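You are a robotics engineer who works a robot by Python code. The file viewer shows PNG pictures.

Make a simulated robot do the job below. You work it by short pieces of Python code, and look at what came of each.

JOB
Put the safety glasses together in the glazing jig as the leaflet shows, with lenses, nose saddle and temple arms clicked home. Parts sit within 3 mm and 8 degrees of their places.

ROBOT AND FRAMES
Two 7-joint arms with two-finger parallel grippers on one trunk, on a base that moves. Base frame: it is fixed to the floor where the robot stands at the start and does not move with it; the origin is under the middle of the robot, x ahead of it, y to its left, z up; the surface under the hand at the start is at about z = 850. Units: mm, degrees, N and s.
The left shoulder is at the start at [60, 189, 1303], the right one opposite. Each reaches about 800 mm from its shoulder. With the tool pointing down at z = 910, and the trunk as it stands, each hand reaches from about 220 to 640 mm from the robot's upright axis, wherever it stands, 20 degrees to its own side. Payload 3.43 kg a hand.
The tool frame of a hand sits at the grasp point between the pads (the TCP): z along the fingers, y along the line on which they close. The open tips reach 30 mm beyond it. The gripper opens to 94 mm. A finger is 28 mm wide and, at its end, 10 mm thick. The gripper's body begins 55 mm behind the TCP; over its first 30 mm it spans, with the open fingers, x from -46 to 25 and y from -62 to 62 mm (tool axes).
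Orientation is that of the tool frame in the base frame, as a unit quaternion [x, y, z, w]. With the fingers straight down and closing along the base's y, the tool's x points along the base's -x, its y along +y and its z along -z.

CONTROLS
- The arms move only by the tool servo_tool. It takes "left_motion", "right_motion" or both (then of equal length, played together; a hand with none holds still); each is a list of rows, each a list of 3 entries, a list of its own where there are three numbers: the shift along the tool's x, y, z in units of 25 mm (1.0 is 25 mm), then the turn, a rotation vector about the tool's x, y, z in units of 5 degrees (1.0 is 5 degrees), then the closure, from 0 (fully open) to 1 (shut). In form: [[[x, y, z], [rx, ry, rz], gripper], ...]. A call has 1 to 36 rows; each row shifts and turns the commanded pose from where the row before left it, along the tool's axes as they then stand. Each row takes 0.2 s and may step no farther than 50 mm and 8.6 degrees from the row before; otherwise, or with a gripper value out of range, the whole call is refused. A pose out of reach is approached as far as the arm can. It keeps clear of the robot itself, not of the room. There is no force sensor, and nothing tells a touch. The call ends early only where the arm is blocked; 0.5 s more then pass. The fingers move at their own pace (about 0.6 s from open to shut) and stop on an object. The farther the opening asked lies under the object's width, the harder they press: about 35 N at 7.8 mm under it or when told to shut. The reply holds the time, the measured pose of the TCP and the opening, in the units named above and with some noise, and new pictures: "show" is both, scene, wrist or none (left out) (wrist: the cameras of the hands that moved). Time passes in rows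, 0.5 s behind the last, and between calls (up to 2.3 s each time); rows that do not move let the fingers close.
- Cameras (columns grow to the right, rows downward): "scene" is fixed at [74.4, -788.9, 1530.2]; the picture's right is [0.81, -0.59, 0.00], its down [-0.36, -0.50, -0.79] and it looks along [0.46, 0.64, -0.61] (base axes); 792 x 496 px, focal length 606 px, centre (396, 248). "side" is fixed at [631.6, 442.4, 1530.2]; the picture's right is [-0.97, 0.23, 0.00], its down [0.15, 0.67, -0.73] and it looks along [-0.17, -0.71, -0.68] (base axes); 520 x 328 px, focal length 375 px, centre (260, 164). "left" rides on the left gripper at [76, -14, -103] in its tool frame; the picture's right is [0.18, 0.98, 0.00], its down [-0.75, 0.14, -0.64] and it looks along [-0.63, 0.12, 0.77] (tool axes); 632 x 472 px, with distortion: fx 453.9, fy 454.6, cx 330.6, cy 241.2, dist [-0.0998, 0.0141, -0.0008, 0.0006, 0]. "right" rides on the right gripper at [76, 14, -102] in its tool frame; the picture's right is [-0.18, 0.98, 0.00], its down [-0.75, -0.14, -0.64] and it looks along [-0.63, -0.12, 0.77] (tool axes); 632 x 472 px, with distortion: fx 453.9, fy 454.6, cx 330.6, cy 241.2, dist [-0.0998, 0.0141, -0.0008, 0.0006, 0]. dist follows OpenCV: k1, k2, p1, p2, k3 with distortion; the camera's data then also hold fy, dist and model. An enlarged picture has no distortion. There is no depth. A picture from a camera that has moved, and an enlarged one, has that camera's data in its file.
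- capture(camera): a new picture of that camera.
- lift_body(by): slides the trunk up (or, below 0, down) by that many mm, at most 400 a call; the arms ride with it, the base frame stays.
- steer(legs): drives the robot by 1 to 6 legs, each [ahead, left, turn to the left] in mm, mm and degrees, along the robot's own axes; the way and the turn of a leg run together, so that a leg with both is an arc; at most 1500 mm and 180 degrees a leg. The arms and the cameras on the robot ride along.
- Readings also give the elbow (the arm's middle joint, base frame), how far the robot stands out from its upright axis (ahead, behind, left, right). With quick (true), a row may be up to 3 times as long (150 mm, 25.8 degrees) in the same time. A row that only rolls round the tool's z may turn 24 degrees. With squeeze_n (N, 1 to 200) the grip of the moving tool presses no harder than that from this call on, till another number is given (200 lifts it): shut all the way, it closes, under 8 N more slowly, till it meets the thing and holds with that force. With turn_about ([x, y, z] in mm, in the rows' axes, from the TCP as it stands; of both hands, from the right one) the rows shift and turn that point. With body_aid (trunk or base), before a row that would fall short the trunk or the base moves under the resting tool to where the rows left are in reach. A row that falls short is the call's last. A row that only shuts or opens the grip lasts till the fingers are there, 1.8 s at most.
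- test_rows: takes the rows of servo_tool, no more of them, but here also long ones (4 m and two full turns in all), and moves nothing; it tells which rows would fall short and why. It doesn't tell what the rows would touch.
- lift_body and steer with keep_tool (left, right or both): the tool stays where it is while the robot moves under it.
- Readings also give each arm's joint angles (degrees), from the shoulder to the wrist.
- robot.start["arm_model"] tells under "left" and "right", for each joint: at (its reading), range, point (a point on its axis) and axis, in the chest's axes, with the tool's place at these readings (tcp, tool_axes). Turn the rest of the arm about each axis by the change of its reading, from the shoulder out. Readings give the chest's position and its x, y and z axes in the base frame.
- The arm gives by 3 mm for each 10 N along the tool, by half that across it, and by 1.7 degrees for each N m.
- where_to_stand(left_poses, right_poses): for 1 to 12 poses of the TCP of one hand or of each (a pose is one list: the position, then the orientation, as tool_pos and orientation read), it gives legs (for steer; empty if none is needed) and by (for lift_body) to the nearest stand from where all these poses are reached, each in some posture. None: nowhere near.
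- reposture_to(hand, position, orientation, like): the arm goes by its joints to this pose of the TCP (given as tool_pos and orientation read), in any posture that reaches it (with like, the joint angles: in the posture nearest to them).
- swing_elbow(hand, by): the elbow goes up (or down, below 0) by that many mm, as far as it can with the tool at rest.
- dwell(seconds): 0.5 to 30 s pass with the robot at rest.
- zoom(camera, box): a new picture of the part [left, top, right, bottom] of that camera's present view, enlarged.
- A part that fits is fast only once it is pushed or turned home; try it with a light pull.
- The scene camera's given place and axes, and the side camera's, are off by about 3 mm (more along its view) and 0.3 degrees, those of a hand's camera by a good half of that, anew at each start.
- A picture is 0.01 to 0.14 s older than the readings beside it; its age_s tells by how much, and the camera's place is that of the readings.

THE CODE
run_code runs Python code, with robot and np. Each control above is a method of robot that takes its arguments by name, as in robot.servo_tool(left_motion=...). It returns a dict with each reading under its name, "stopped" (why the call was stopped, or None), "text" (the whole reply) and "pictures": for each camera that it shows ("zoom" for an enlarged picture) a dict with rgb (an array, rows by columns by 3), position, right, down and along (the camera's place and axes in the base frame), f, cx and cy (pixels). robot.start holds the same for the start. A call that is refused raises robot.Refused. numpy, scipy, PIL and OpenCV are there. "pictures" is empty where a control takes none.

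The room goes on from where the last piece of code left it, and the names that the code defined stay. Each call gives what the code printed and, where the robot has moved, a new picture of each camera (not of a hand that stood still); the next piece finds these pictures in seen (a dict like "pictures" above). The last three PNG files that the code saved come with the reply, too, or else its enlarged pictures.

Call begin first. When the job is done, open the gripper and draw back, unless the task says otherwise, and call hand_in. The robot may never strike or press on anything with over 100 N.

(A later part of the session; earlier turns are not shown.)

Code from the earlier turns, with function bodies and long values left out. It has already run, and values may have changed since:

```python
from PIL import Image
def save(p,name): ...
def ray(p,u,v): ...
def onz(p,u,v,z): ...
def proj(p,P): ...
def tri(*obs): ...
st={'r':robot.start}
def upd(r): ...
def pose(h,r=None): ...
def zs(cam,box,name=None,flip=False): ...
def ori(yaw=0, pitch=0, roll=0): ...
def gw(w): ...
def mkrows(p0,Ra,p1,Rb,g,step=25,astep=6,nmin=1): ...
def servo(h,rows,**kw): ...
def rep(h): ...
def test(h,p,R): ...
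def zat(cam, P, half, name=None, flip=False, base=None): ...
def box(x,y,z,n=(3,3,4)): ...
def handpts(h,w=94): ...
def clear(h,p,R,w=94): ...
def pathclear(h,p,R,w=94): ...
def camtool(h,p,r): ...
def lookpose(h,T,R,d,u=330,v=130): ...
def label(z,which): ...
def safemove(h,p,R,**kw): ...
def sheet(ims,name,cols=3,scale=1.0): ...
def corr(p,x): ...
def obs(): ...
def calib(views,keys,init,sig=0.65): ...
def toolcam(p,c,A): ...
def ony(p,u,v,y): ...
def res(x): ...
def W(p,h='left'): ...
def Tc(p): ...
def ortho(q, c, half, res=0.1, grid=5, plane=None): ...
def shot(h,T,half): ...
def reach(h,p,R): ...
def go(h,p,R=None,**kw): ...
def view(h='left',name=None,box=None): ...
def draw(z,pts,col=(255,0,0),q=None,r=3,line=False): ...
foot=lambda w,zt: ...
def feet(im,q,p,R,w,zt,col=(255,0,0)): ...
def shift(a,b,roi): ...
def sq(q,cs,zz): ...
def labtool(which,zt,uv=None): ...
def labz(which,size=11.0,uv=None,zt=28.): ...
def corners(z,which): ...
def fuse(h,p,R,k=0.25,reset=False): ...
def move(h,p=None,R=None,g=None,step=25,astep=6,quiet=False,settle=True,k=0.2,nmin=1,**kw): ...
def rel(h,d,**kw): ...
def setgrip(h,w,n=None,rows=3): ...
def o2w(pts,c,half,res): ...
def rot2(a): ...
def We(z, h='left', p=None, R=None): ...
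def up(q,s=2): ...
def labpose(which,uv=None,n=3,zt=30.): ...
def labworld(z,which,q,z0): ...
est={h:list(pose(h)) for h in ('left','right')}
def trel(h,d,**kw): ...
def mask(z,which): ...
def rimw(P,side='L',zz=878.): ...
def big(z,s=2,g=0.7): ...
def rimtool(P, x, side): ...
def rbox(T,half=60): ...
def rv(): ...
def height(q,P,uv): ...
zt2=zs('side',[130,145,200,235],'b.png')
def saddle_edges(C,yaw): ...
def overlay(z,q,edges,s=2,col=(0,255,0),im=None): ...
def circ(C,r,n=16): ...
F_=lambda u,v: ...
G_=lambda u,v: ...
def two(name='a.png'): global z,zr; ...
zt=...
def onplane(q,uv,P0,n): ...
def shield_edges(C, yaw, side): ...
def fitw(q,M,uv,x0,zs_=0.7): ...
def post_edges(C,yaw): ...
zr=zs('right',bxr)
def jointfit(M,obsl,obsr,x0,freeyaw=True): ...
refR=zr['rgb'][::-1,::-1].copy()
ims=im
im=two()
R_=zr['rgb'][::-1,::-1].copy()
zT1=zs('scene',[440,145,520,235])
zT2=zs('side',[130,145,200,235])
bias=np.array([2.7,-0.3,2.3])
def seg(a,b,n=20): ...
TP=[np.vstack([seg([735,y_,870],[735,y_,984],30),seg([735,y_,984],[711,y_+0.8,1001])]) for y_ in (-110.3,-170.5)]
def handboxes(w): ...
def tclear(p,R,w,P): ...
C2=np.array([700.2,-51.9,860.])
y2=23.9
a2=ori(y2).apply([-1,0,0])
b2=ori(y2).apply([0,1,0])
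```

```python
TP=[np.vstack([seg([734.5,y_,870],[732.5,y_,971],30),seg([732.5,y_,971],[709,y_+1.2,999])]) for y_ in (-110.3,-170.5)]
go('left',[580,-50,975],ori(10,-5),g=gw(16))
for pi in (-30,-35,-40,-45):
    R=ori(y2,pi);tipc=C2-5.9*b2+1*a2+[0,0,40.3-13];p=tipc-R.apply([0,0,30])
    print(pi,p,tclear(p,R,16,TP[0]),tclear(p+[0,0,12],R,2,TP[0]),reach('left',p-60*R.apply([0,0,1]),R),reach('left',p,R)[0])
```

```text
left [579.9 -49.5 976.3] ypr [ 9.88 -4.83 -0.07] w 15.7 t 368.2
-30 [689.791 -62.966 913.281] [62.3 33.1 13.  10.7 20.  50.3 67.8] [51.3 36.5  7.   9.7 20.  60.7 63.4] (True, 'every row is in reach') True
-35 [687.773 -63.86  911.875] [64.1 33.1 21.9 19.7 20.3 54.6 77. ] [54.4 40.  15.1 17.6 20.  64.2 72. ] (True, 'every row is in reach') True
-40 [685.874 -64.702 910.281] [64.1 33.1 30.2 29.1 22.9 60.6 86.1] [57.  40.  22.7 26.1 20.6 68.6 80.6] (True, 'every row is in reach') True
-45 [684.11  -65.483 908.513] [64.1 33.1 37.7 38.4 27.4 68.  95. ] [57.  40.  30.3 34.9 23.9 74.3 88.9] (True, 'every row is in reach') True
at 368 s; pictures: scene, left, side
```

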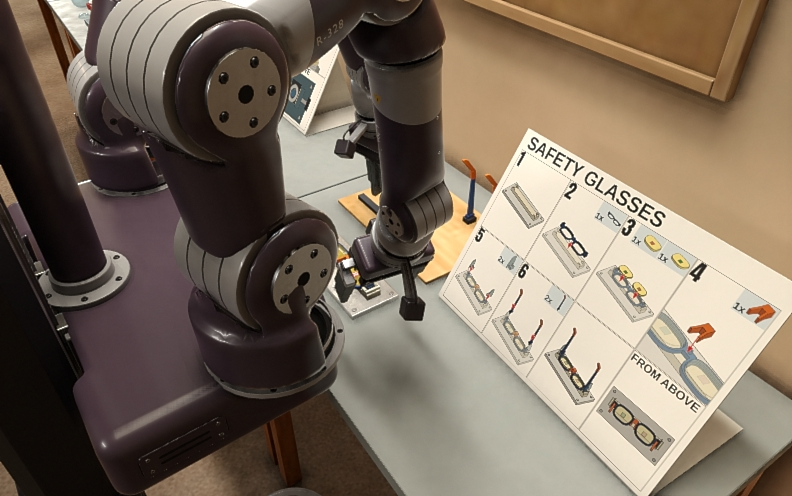

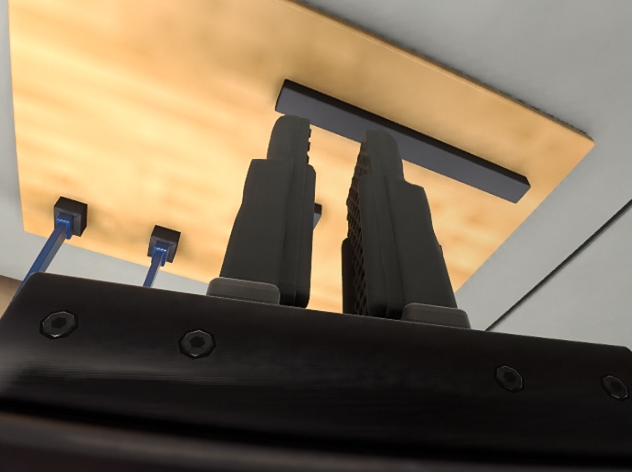

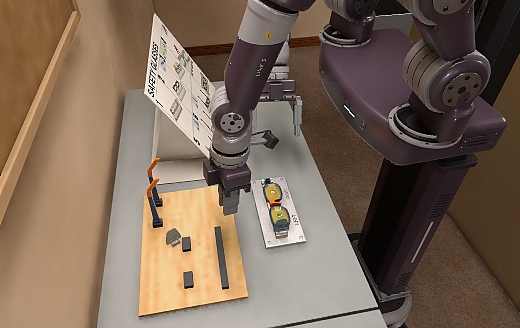

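```python
R2=ori(y2,-35);tipc=C2-5.9*b2+1*a2+[0,0,40.3-13];p2=tipc-R2.apply([0,0,30]);tz=R2.apply([0,0,1])
go('left',p2-65*tz,R2,astep=4,step=15,chk=False);print(st['r']['left_joint angles'])
go('left',p2-30*tz,R2,step=10,chk=False);print(st['r']['left_joint angles'])
z=zs('left',[330-90,120-67,330+90,120+67])
Image.fromarray(overlay(z,We(z),shield_edges(C2,y2,-1))).save('a.png')
zs('side',[130,120,260,255],'b.png');
```

```text
left [655.2 -78.8 964.1] ypr [ 23.85 -34.98  -0.01] w 15.7 t 370.4
[-17.2, 3.5, 89.5, 51.8, -72.4, 23.2, 106.2]
left [672.4 -71.4 935.9] ypr [ 23.68 -35.01   0.16] w 15.7 t 371.9
[-15.1, 13.8, 87.3, 45.2, -76.8, 21.6, 109.1]
at 372 s; pictures: scene, left, side, a.png, b.png
```

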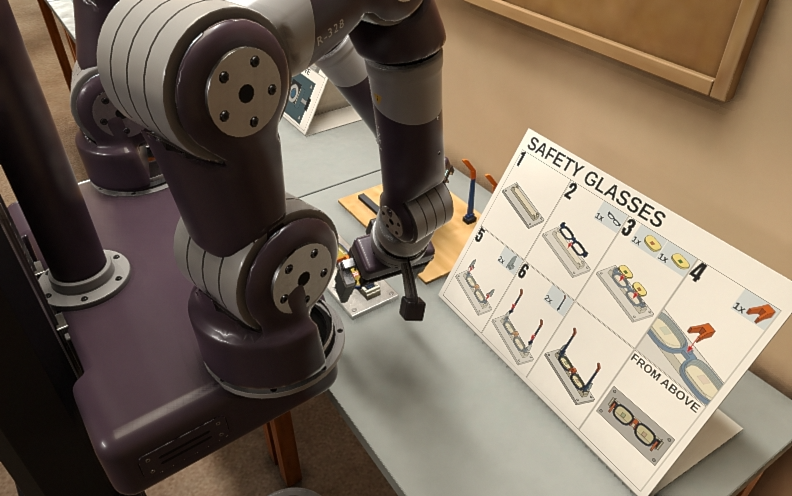

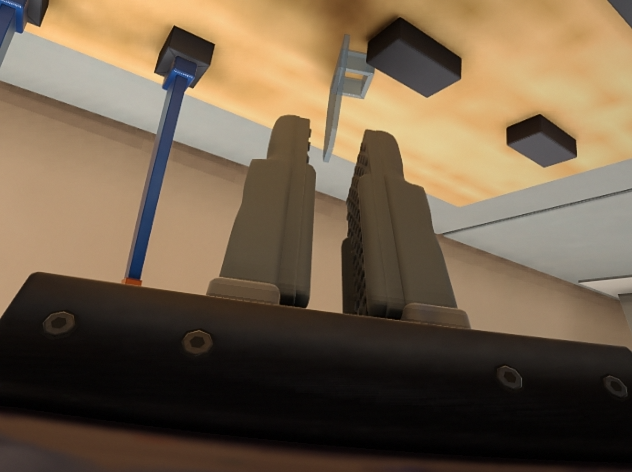

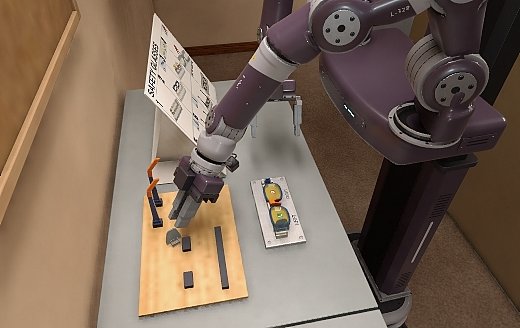

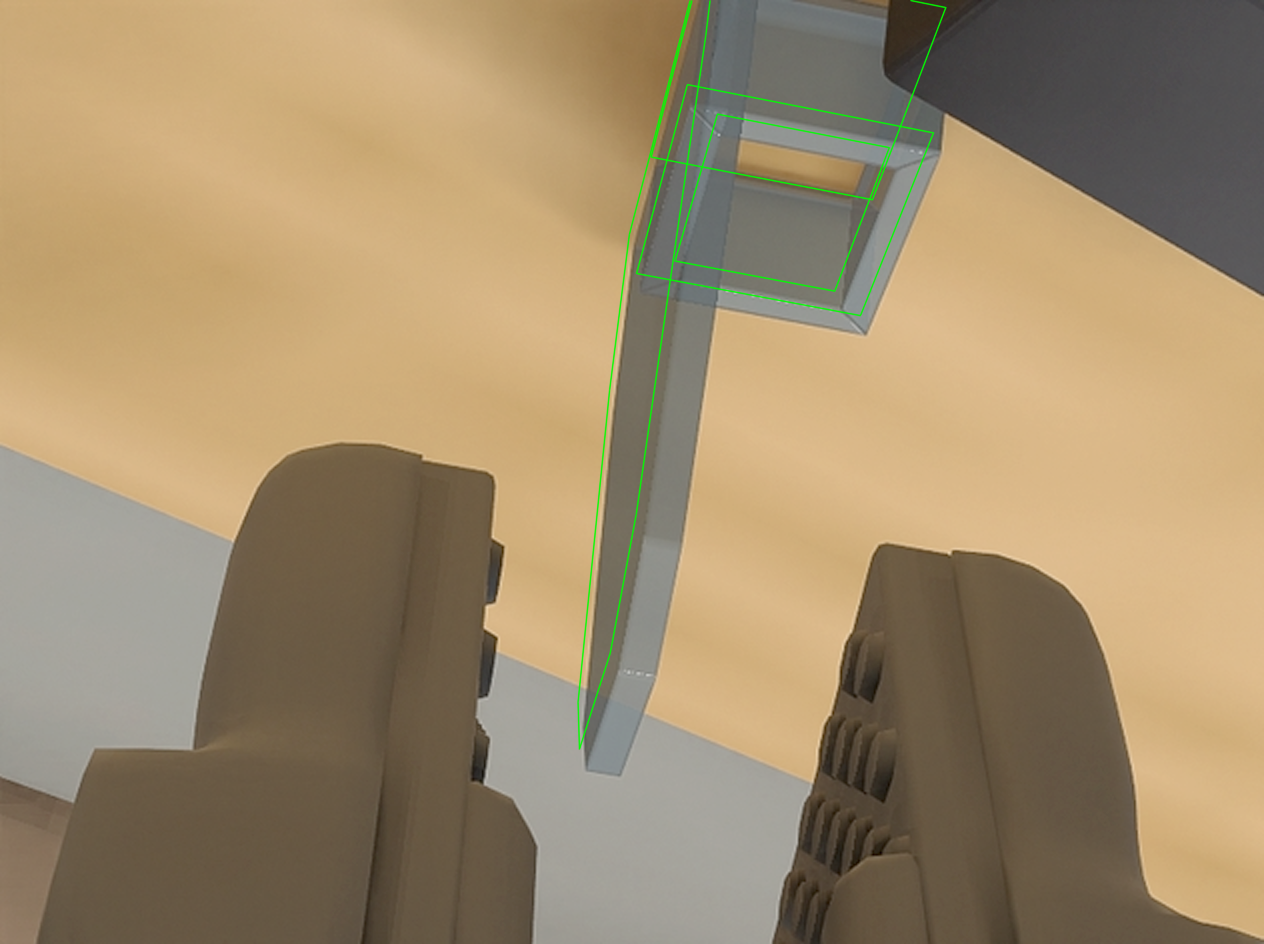

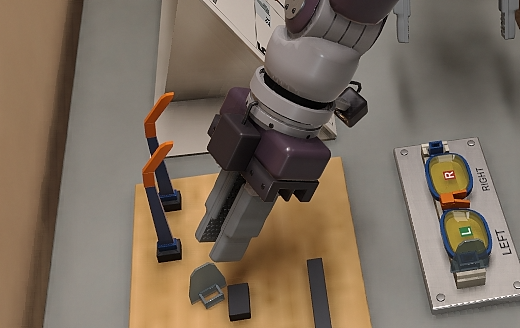

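```python
p2=p2+0.5*b2+[0,0,1.0]
move('left',p2,R2,step=6,k=0)
bxs=[335-70,110-52,335+70,110+52]
za=zs('left',bxs)
setgrip('left',0,15,5)
zb=zs('left',bxs)
rel('left',list(1.0*a2+[0,0,4]),step=3)
rel('left',[0,0,9],step=4)
zc=zs('left',bxs)
sheet([za['rgb'],zb['rgb'],zc['rgb']],'a.png',3)
zs('side',[130,120,260,255],'b.png');
```

```text
left [688.1 -63.7 912.2] ypr [ 23.89 -34.91   0.24] w 15.7 t 373.3
left [687.7 -63.6 912. ] ypr [ 24.01 -34.84  -0.15] w 0.7 t 375.2
left [689.  -63.6 916.1] ypr [ 23.94 -35.04  -0.3 ] w 0.7 t 375.9
left [688.9 -62.1 925.8] ypr [ 23.9  -35.06  -0.17] w 0.7 t 376.9
at 377 s; pictures: scene, left, side, a.png, b.png
```

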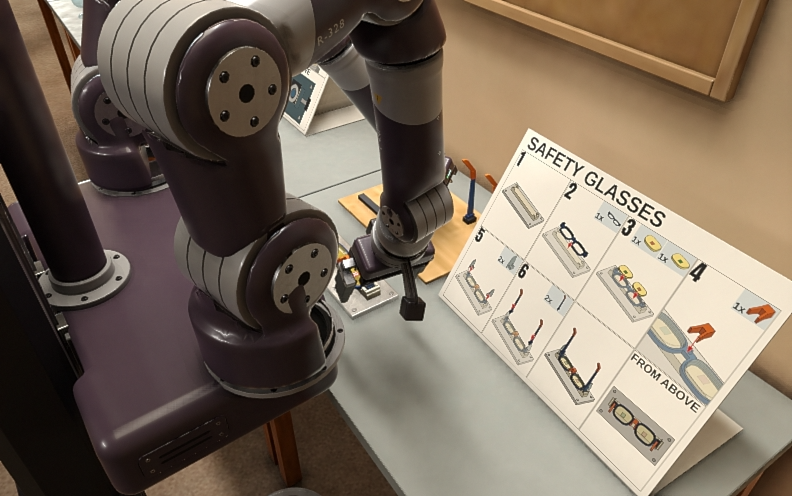

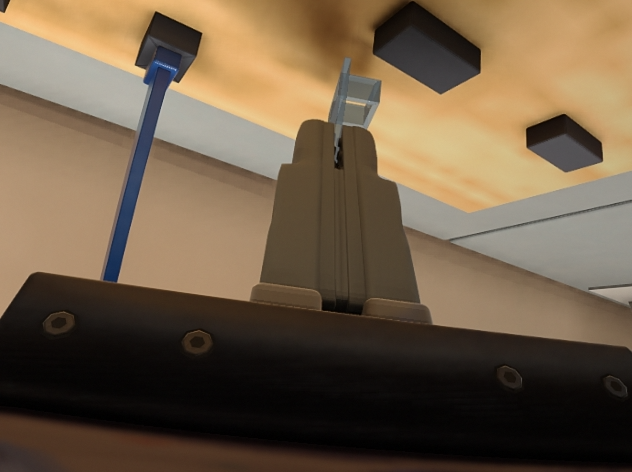

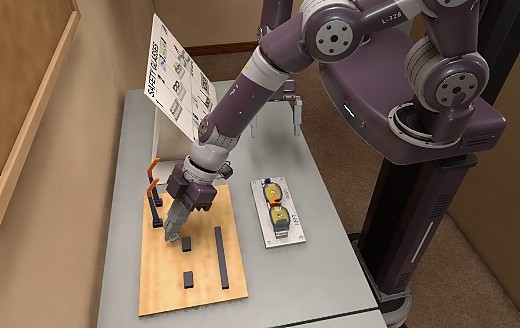

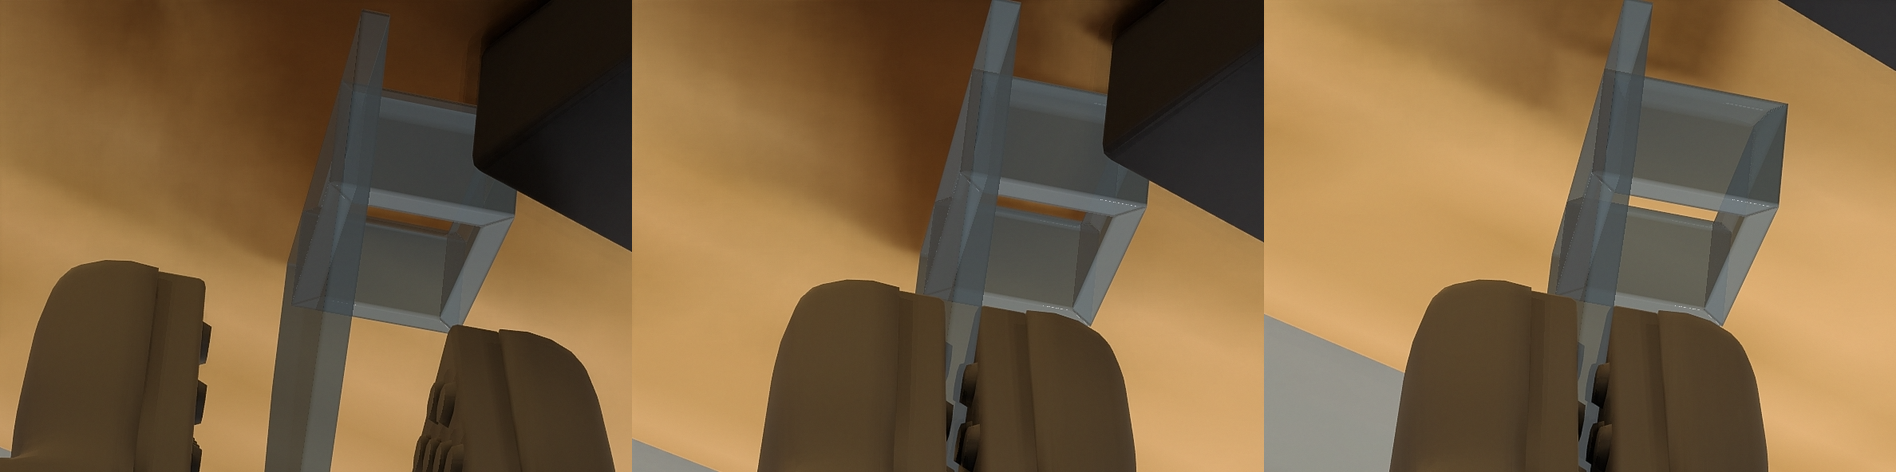

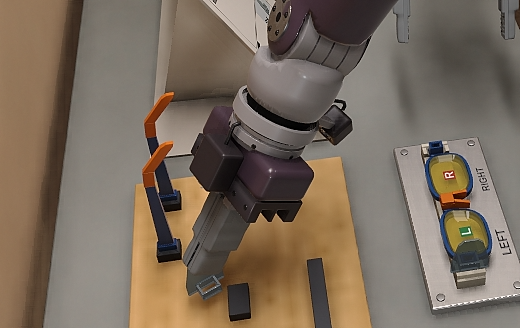

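```python
d=np.array([665-700.2,4+51.9,0]);p3=p2+d
go('left',p2+[-8,25,17],R2,chk=False,step=8)
go('left',p3+[0,0,17],R2,chk=False,step=12)
move('left',p3+[0,0,3],R2,step=5,k=0)
ims=[zs('left',bxs)['rgb']]
for dz in (1,-0.3,-1.5):
    move('left',p3+[0,0,dz],R2,k=0);ims.append(zs('left',bxs)['rgb'])
    print(shift(ims[0],ims[-1],(330,60,530,330)),shift(ims[0],ims[-1],(0,0,200,200)))
sheet(ims,'a.png',2)
```

```text
left [678.6 -38.7 928.8] ypr [ 24.15 -34.94  -0.22] w 0.7 t 378.1
left [652.1  -6.9 931.3] ypr [ 24.14 -34.83  -0.19] w 0.7 t 379.6
left [653.   -5.5 915.4] ypr [ 24.03 -35.06  -0.21] w 0.7 t 380.7
left [654.6  -7.  914.4] ypr [ 23.93 -34.93  -0.27] w 0.7 t 381.5
[1.03 1.15 0.74] [ 5.   25.07  1.  ]
left [652.2  -6.8 912.1] ypr [ 24.01 -34.84  -0.15] w 0.7 t 382.0
[0.86 0.34 0.63] [ 0.85 43.95  1.  ]
left [651.8  -6.9 912. ] ypr [ 23.91 -35.17  -0.2 ] w 0.7 t 382.5
[1.11 0.49 0.62] [ 0. 47.  1.]
at 383 s; pictures: scene, left, side, a.png
```

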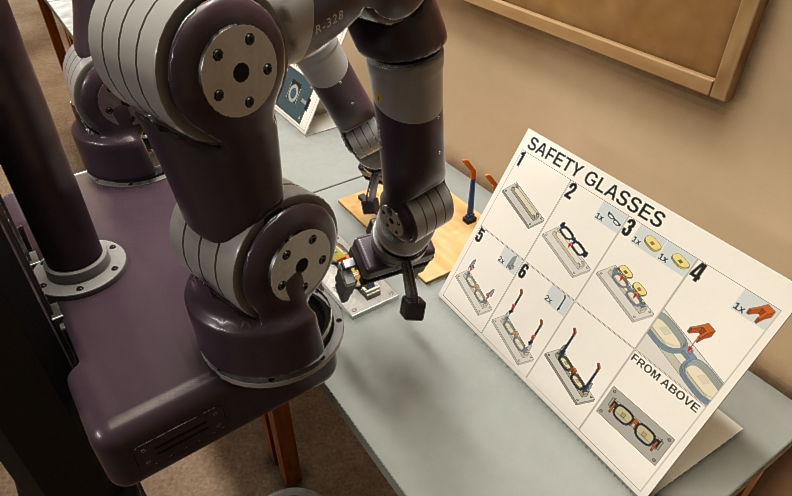

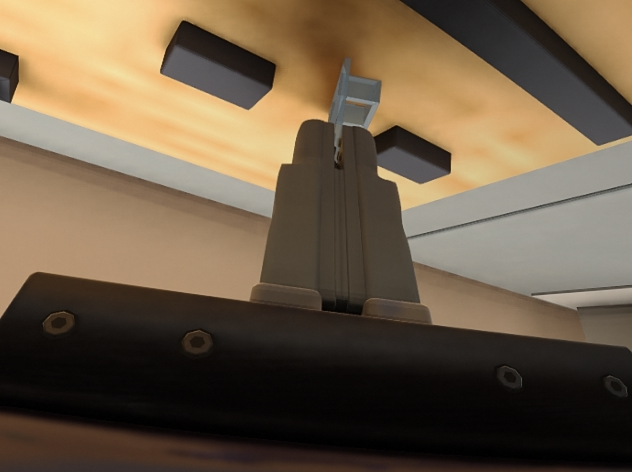

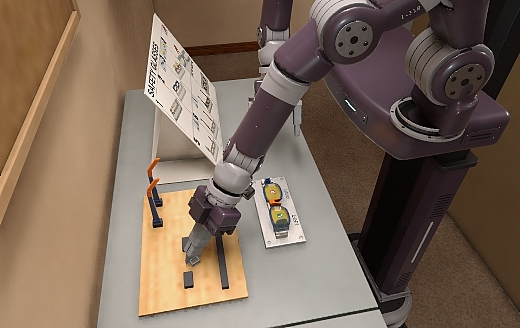

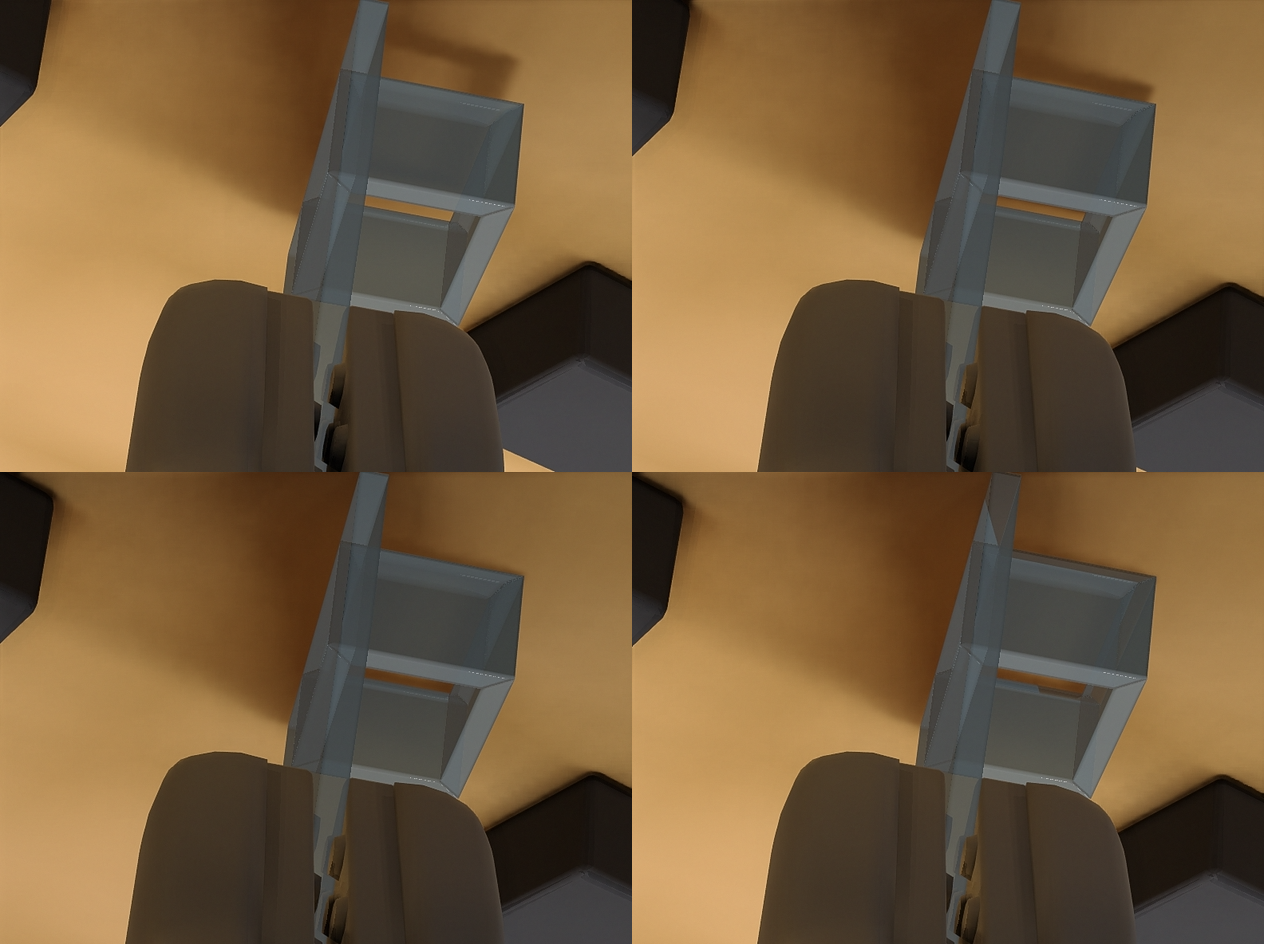

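```python
move('left',p3+[0,0,-0.6],R2,k=0)
setgrip('left',18,None,4)
move('left',est['left'][0]-45*tz+[0,0,8],R2,step=8,k=0)
C2=np.array([665,4.3,860.5]);Rh=ori(y2)
pH=C2-5.9*b2+7*a2+[0,0,40.3-13+30]
print(reach('left',pH+[0,0,32],Rh))
go('left',[650,-10,965],ori(y2,-15),astep=4);print(st['r']['left_joint angles'])
go('left',pH+[0,0,30],Rh,astep=4);print(st['r']['left_joint angles'])
z=zs('left',[345-90,100-67,345+90,100+67])
Image.fromarray(overlay(z,We(z),shield_edges(C2,y2,-1))).save('a.png')
```

```text
left [651.8  -6.9 912. ] ypr [ 23.91 -35.17  -0.2 ] w 0.7 t 383.0
left [652.3  -7.  911.9] ypr [ 23.98 -34.97  -0.05] w 17.9 t 384.2
left [630.3 -18.9 956.5] ypr [ 24.02 -34.95  -0.18] w 17.9 t 386.1
(True, 'every row is in reach')
left [650.5 -10.  964.9] ypr [ 23.86 -14.81   0.04] w 17.9 t 388.0
[-1.3, 51.0, 0.4, 109.7, -49.2, 8.2, 73.1]
left [674.1   1.2 948.2] ypr [23.9  -0.09 -0.14] w 17.9 t 389.3
[3.0, 62.7, -8.0, 93.9, 0.0, 31.1, 20.8]
at 389 s; pictures: scene, left, side, a.png
```

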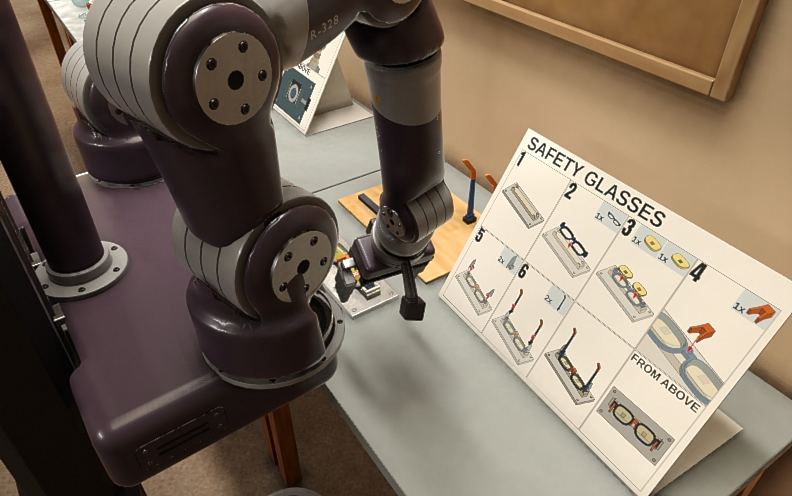

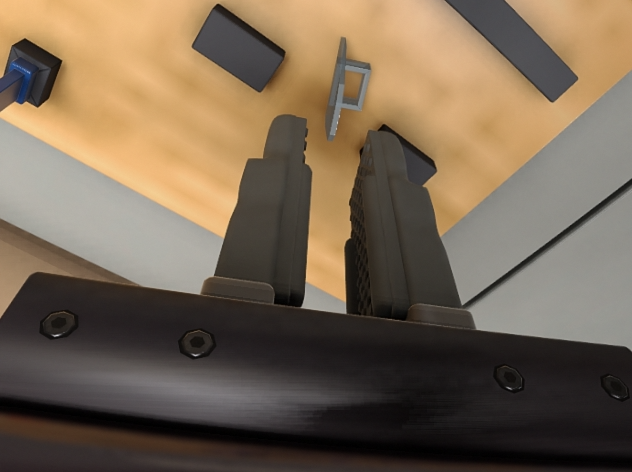

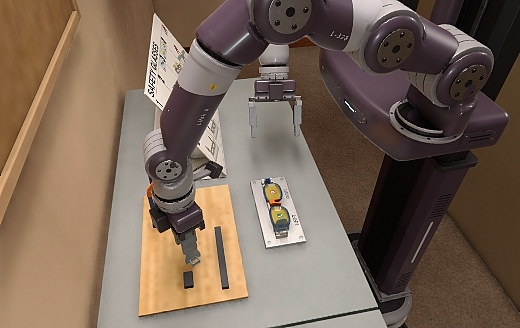

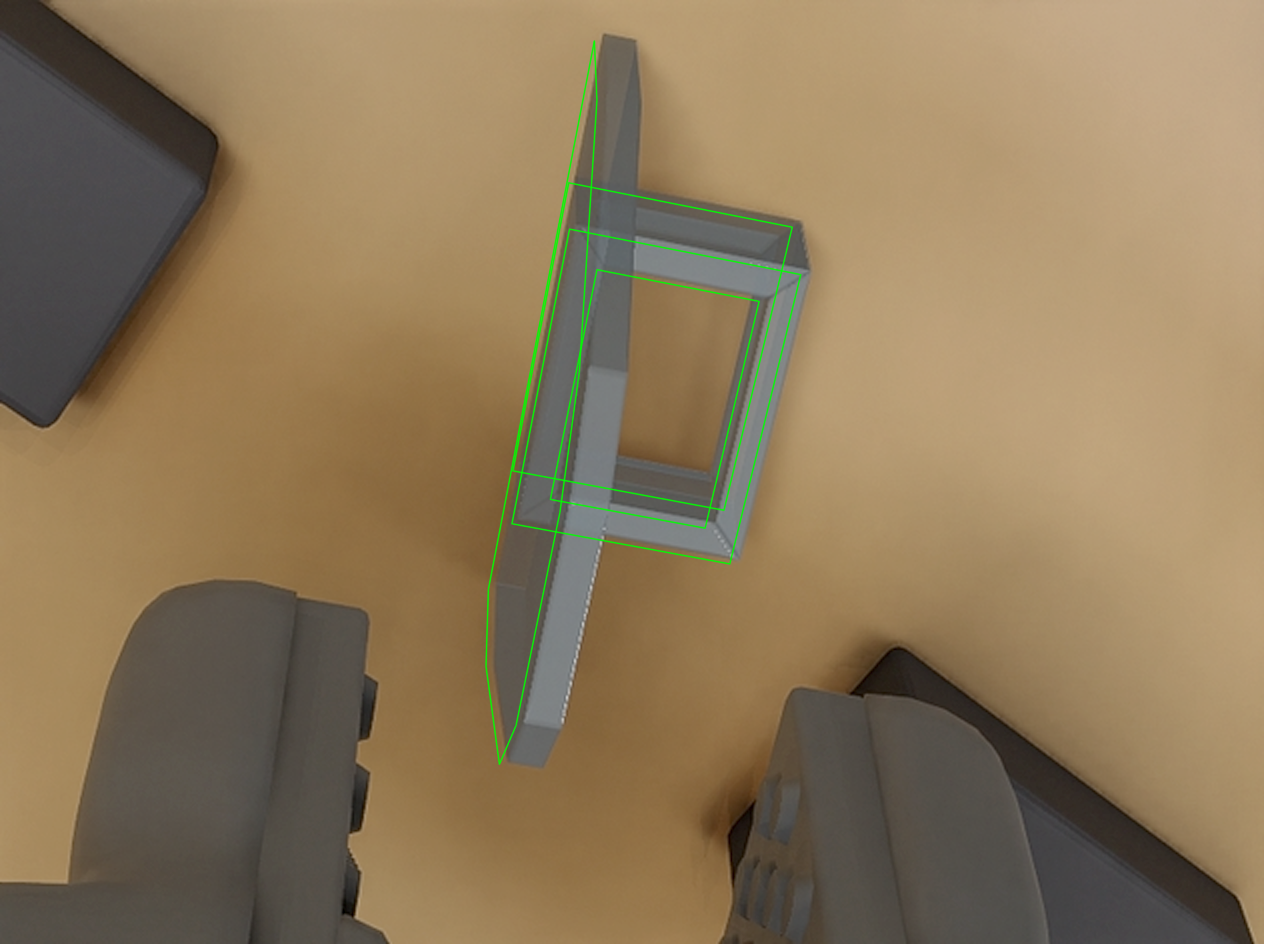

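```python
C2=C2+0.45*b2-0.3*a2;pH=C2-5.9*b2+7*a2+[0,0,40.3-13+30]
move('left',pH,Rh,k=0,step=7)
pHc,RHc=est['left'][0].copy(),est['left'][1]
setgrip('left',0,15,5)
rel('left',[0,0,25],step=5)
bxs=[350-60,100-45,350+60,100+45];zc=zs('left',bxs)
Image.fromarray(overlay(zc,We(zc,p=pHc,R=RHc),shield_edges(C2,y2,-1))).save('a.png')
for yy,pi,d in [(85,-35,330),(80,-30,330),(88,-30,330)]:
    T=[468,-167,895];R=ori(yy,pi);p=lookpose('right',T,R,d,330,150);print(p,reach('right',p,R),clear('right',p,R))
```

```text
left [672.9   2.6 917.2] ypr [24.24 -0.22 -0.05] w 17.9 t 390.6
left [673.1   2.3 917.3] ypr [24.01  0.02 -0.11] w 1.0 t 392.4
left [674.9   1.4 940.9] ypr [23.9  0.   0. ] w 1.0 t 394.0
[ 438.545 -337.662 1003.716] (True, 'every row is in reach') {'temple': 246.5, 'leaf': 107.8, 'zmin': 971.1}
[ 425.542 -324.467 1018.344] (True, 'every row is in reach') {'temple': 252.8, 'leaf': 126.8, 'zmin': 985.4}
[ 447.87  -328.844 1018.344] (True, 'every row is in reach') {'temple': 233.9, 'leaf': 107.1, 'zmin': 985.4}
at 394 s; pictures: scene, left, side, a.png
```

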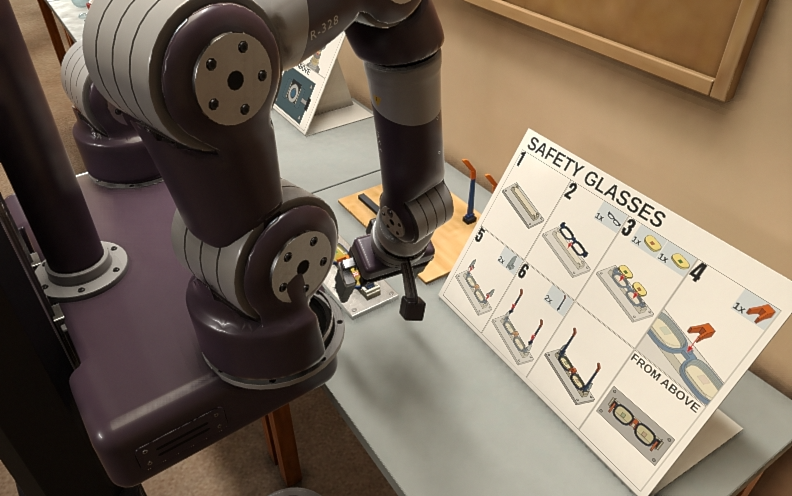

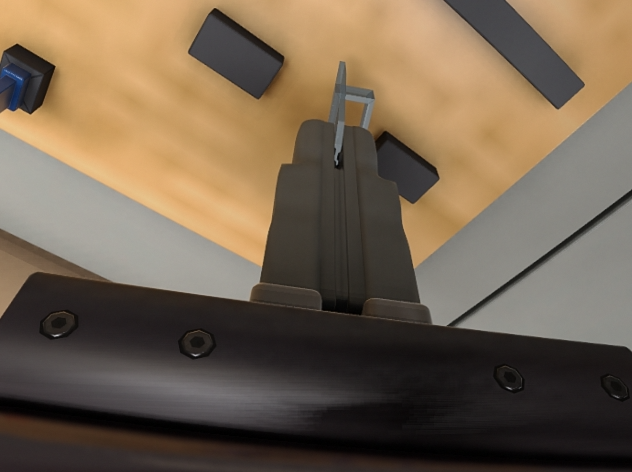

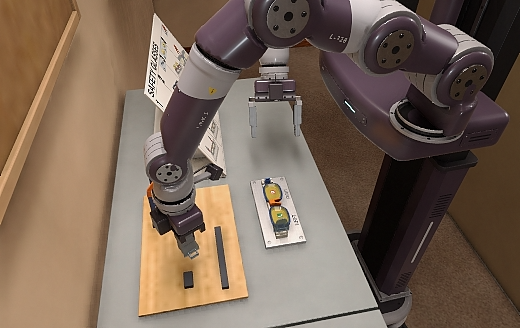

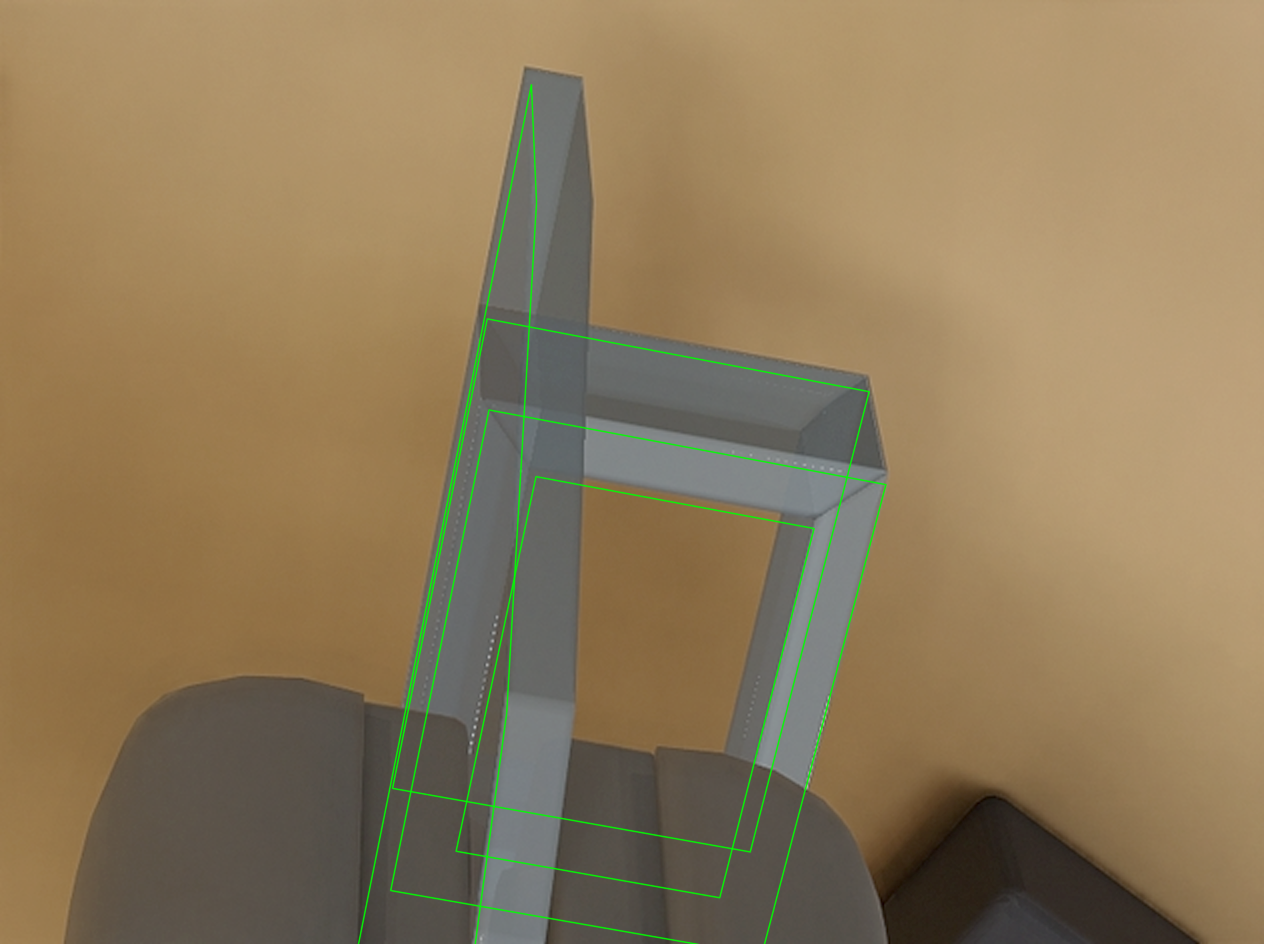

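```python
q=up(We(zc,p=pHc,R=RHc))
x=fitw(q,[(-8.95,6.8,8),(-8.95,6.8,0),(-8.95,-6.8,8),(-8.95,-6.8,0),(-17,-6.9,0),(-17,-5,0)],[(887,470),(868,376),(482,399),(480,304),(525,67),(583,77)],np.r_[C2,y2],0.3)
hT=RHc.inv().apply(x[:3]-pHc);print('collar bottom centre in tool',hT,x[3]-y2)
T=[468,-167,895];R=ori(85,-35);go('right',lookpose('right',T,R,330,330,150),R)
SKR=np.array([469.0,-166.6,887.3]);Rh=ori(-2.3);pK=SKR-Rh.apply(hT);print(pK)
go('left',[640,-10,975],ori(10),step=15)
go('left',[540,-150,975],Rh,step=25)
print(reach('left',pK+[0,0,14],Rh),reach('left',pK+[0,0,-12],Rh))
go('left',pK+[0,0,25],Rh,step=15)
go('left',pK+[0,0,6],Rh,step=6);print(st['r']['left_joint angles'])
bxl=[350-60,90-45,350+60,90+45];bxr=rbox([469,-167,893],53)
z=zs('left',bxl);zr=zs('right',bxr)
sheet([overlay(z,We(z),post_edges(SKR,-2.3),1.5),big({'rgb':zr['rgb'][::-1,::-1]},1.5)],'a.png',2)
```

```text
[663.968   4.064 861.204  24.21 ] [-1.9 -0.7 -0.4  0.   1.3 -2.2  1.6  0.4  0.3  0.8 -1.   1.3  2.3]
collar bottom centre in tool [ 7.739  5.652 56.596] 0.31024778058428737
right [ 439.  -337.7 1005. ] ypr [ 85.16 -34.95  -0.01] w 94.0 t 395.5
[ 476.506 -172.558  943.896]
left [640.6  -9.6 975.3] ypr [10.21  0.08  0.35] w 1.0 t 396.8
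left [ 540.7 -149.3  975.6] ypr [-2.41  0.23 -0.  ] w 1.0 t 398.9
(True, 'every row is in reach') (True, 'every row is in reach')
left [ 477.1 -172.9  970.5] ypr [-2.41  0.23 -0.  ] w 1.0 t 401.0
left [ 476.3 -172.7  949.7] ypr [-2.29 -0.   -0.11] w 1.0 t 402.2
[-29.3, 41.0, 6.8, 127.5, 1.7, 4.5, 25.1]
at 402 s; pictures: scene, right, left, side, a.png
```

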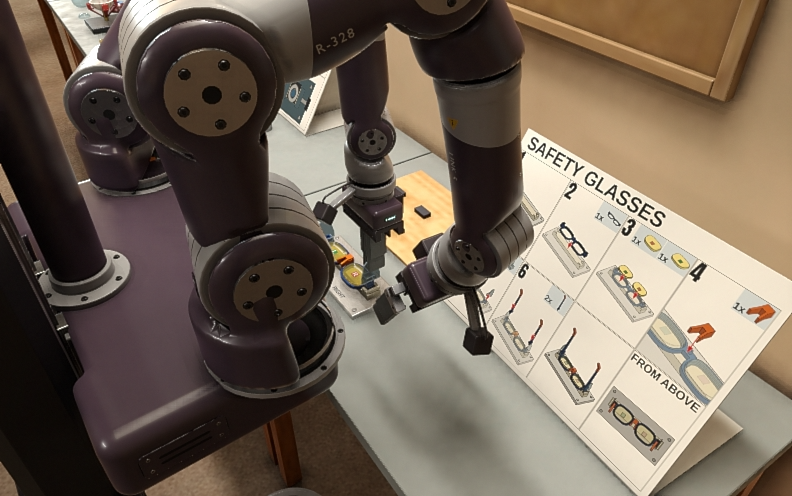

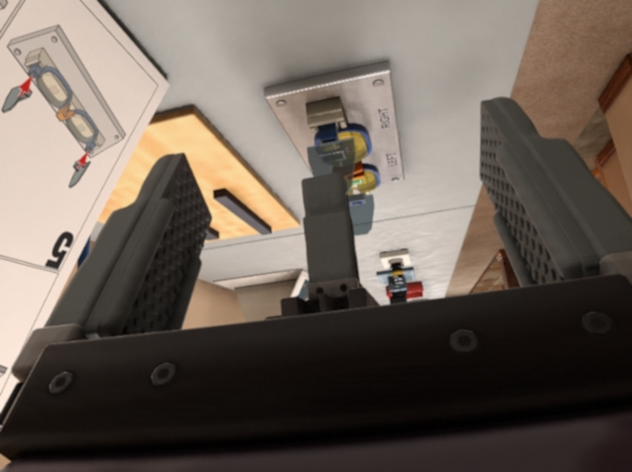

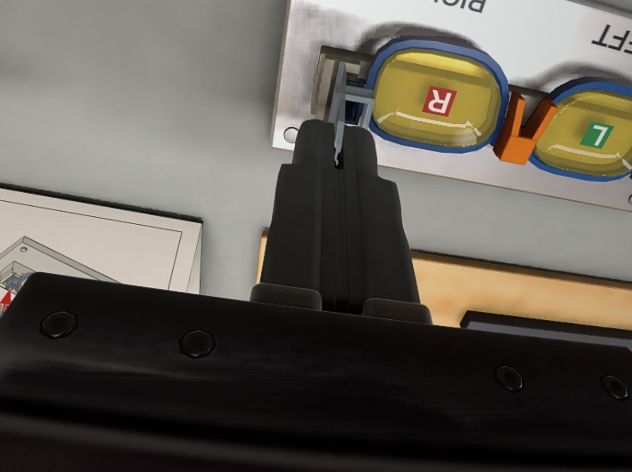

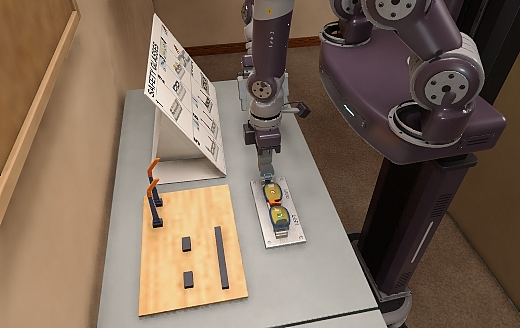

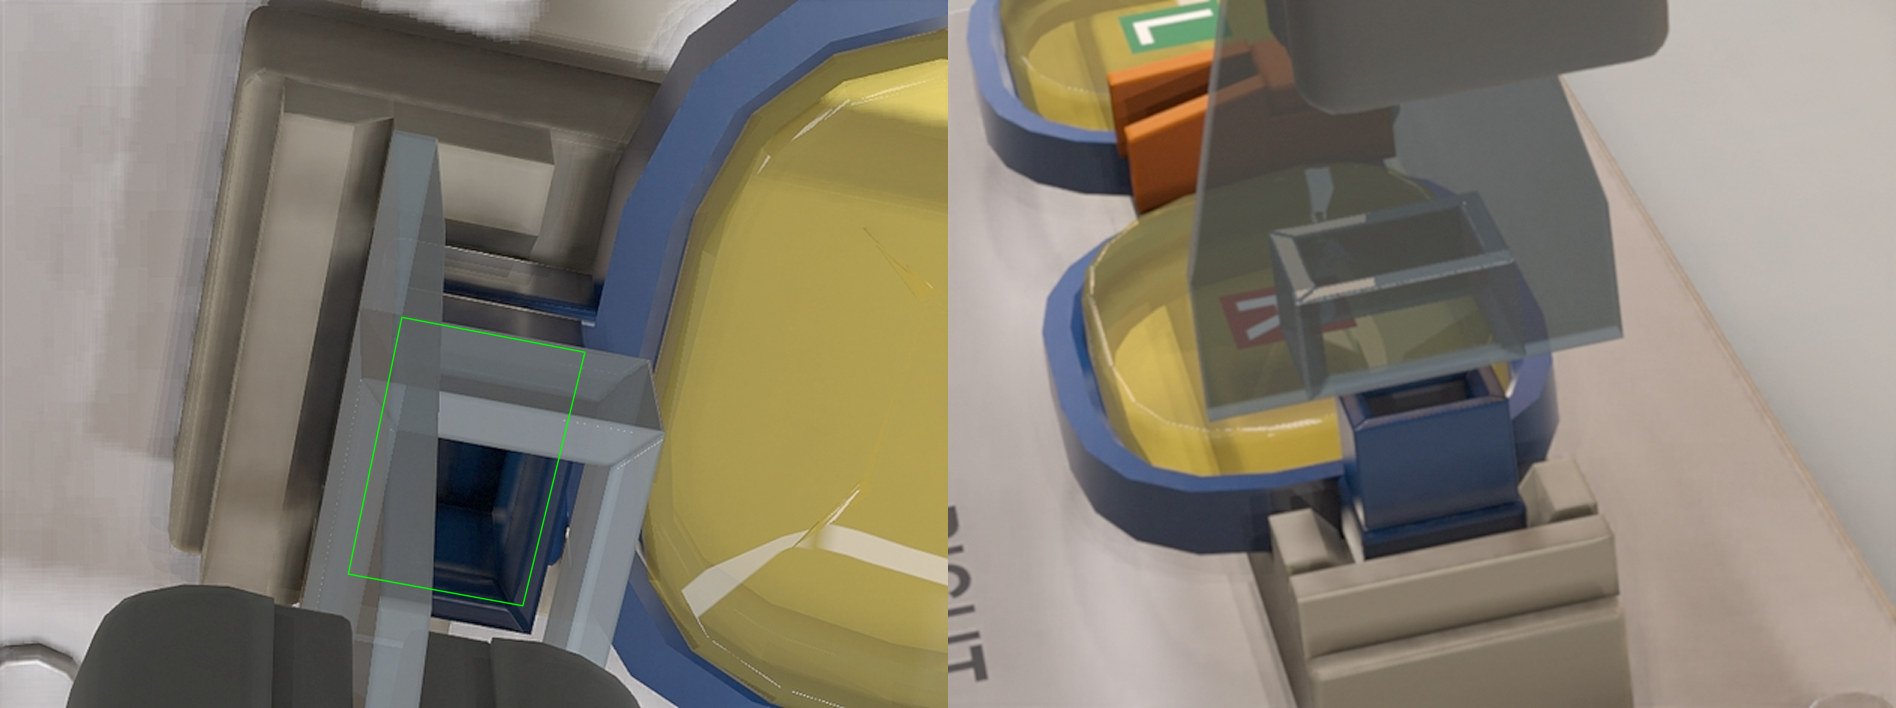

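```python
rel('left',[1.15,0.55,-2.0],step=3);ims=two();refR=zr['rgb'][::-1,::-1].copy();last=0
for i,d in enumerate((-3,-3,-3,-1.5,-1.5,-1.2,-1.2)):
    rel('left',[0,0,d]);im=two();R_=zr['rgb'][::-1,::-1].copy()
    s_=shift(refR,R_,(400,130,480,260));l_=shift(refR,R_,(220,340,460,460));print('  z',est['left'][0][2],'plate',s_,'jig',l_)
    if s_[1]-l_[1]-last<3.0: break
    last=s_[1]-l_[1]
sheet(ims+im,'a.png',2,0.8)
```

```text
left [ 477.8 -171.2  948. ] ypr [-2.29 -0.   -0.11] w 1.0 t 402.7
left [ 477.6 -170.8  944.2] ypr [-2.18 -0.12 -0.11] w 1.0 t 403.2
  z 944.8569484318507 plate [ 0.56 19.    0.99] jig [0.03 0.11 0.99]
left [ 477.4 -172.   941.7] ypr [-2.18 -0.12 -0.11] w 1.0 t 403.9
  z 941.8569484318507 plate [ 6.73 41.56  0.99] jig [-1.6   0.21  0.98]
left [ 478.9 -171.9  938.1] ypr [-2.18 -0.   -0.11] w 1.0 t 404.3
  z 938.8569484318507 plate [11.78 63.15  0.99] jig [-0.33  0.32  0.98]
left [ 478.2 -171.5  936.7] ypr [-2.18 -0.   -0.11] w 1.0 t 404.8
  z 937.3569484318507 plate [13.32 75.83  0.99] jig [0.33 0.46 0.93]
left [ 477.3 -172.4  935.5] ypr [-2.18 -0.   -0.11] w 1.0 t 405.4
  z 935.8569484318507 plate [ 39.97 -91.09   0.96] jig [-1.29  0.56  0.8 ]
at 405 s; pictures: scene, left, side, a.png
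```

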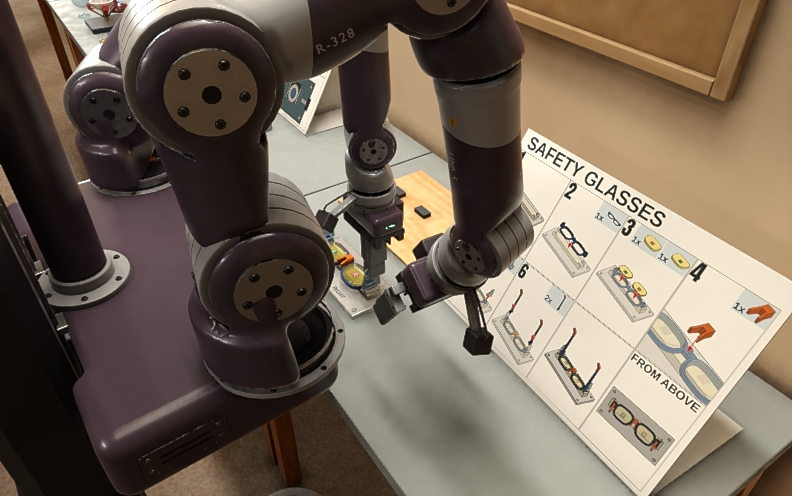

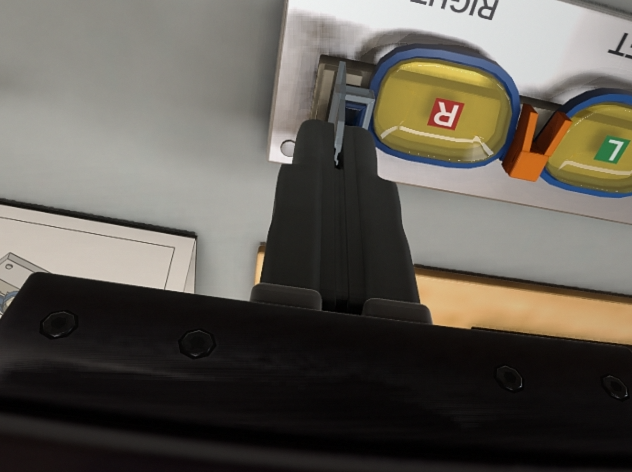

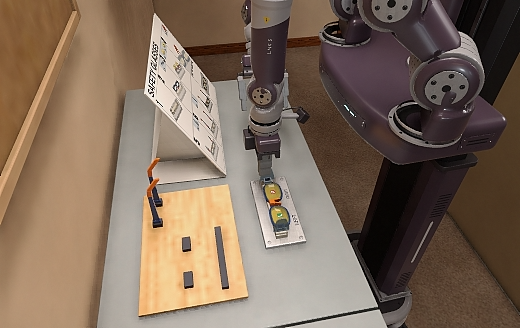

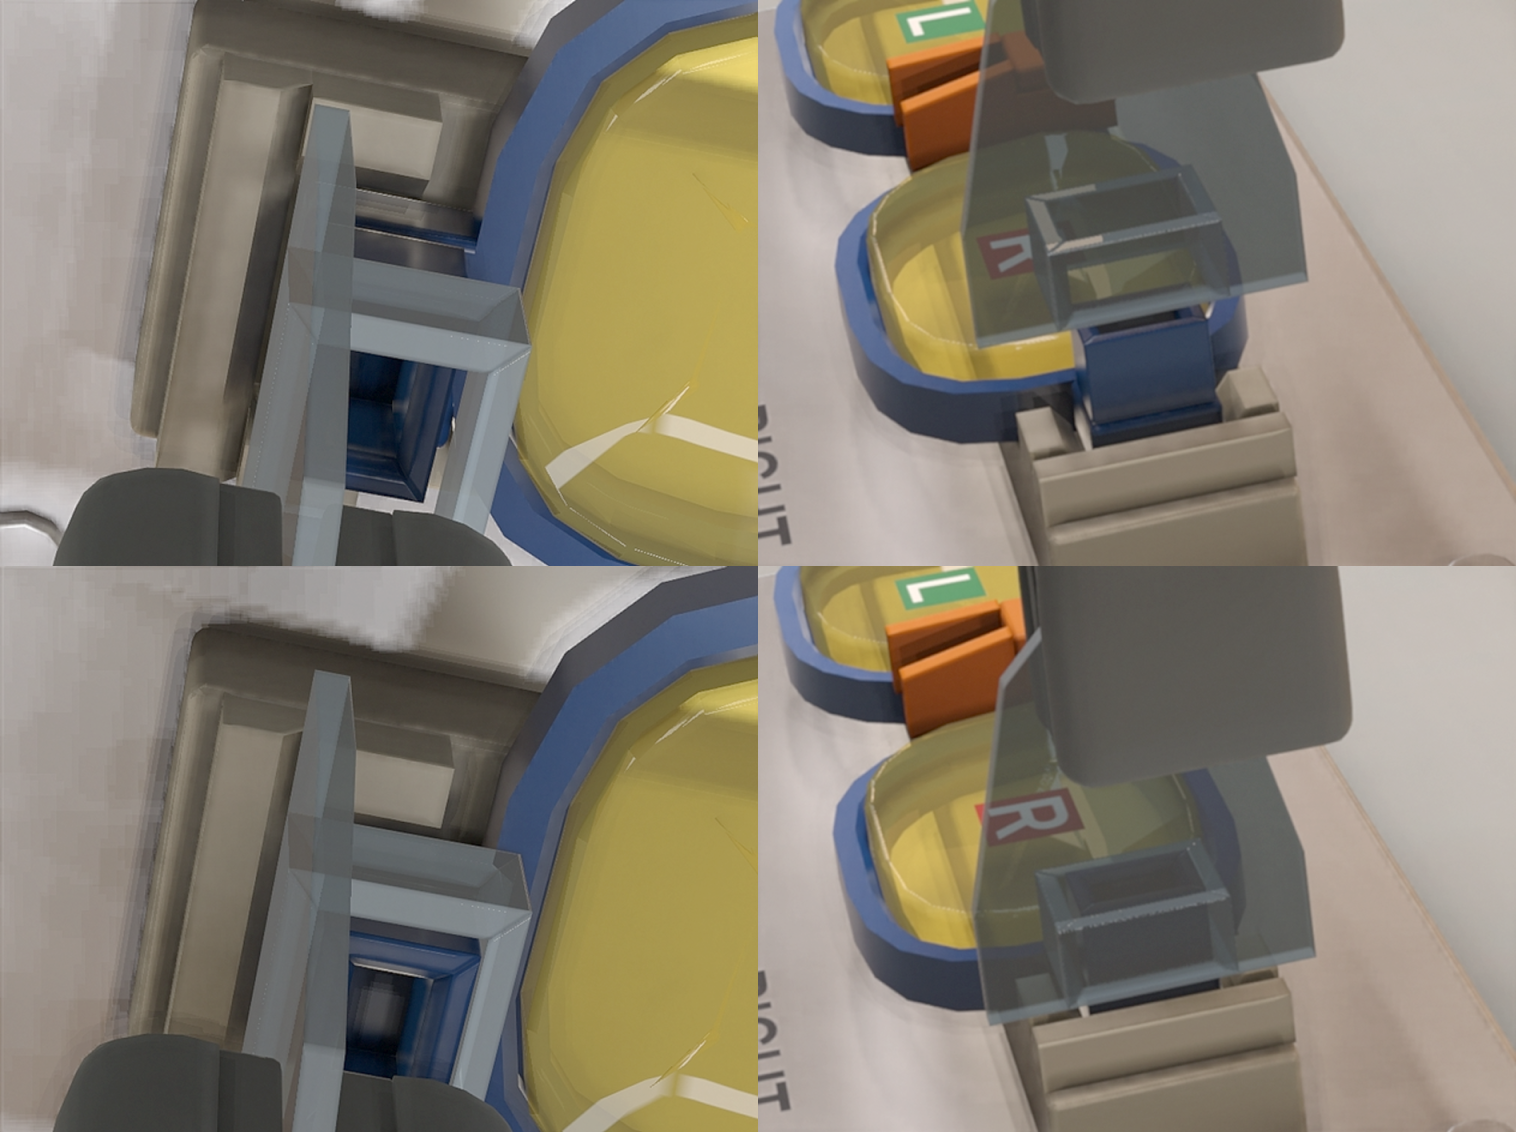

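```python
import inspect
print(est['left'][0], est['left'][1].as_euler('xyz',degrees=True), bxl,bxr)
ims=two()
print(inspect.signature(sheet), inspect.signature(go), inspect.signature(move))
sheet(ims,'a.png') if 'name' in str(inspect.signature(sheet)) else None
```

```text
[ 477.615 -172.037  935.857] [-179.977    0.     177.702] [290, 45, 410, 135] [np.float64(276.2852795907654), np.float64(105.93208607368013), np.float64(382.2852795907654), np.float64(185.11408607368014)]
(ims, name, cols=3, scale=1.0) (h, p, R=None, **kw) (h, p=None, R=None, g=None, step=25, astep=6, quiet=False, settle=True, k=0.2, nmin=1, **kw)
at 405 s; pictures: none, as the robot has not moved
```

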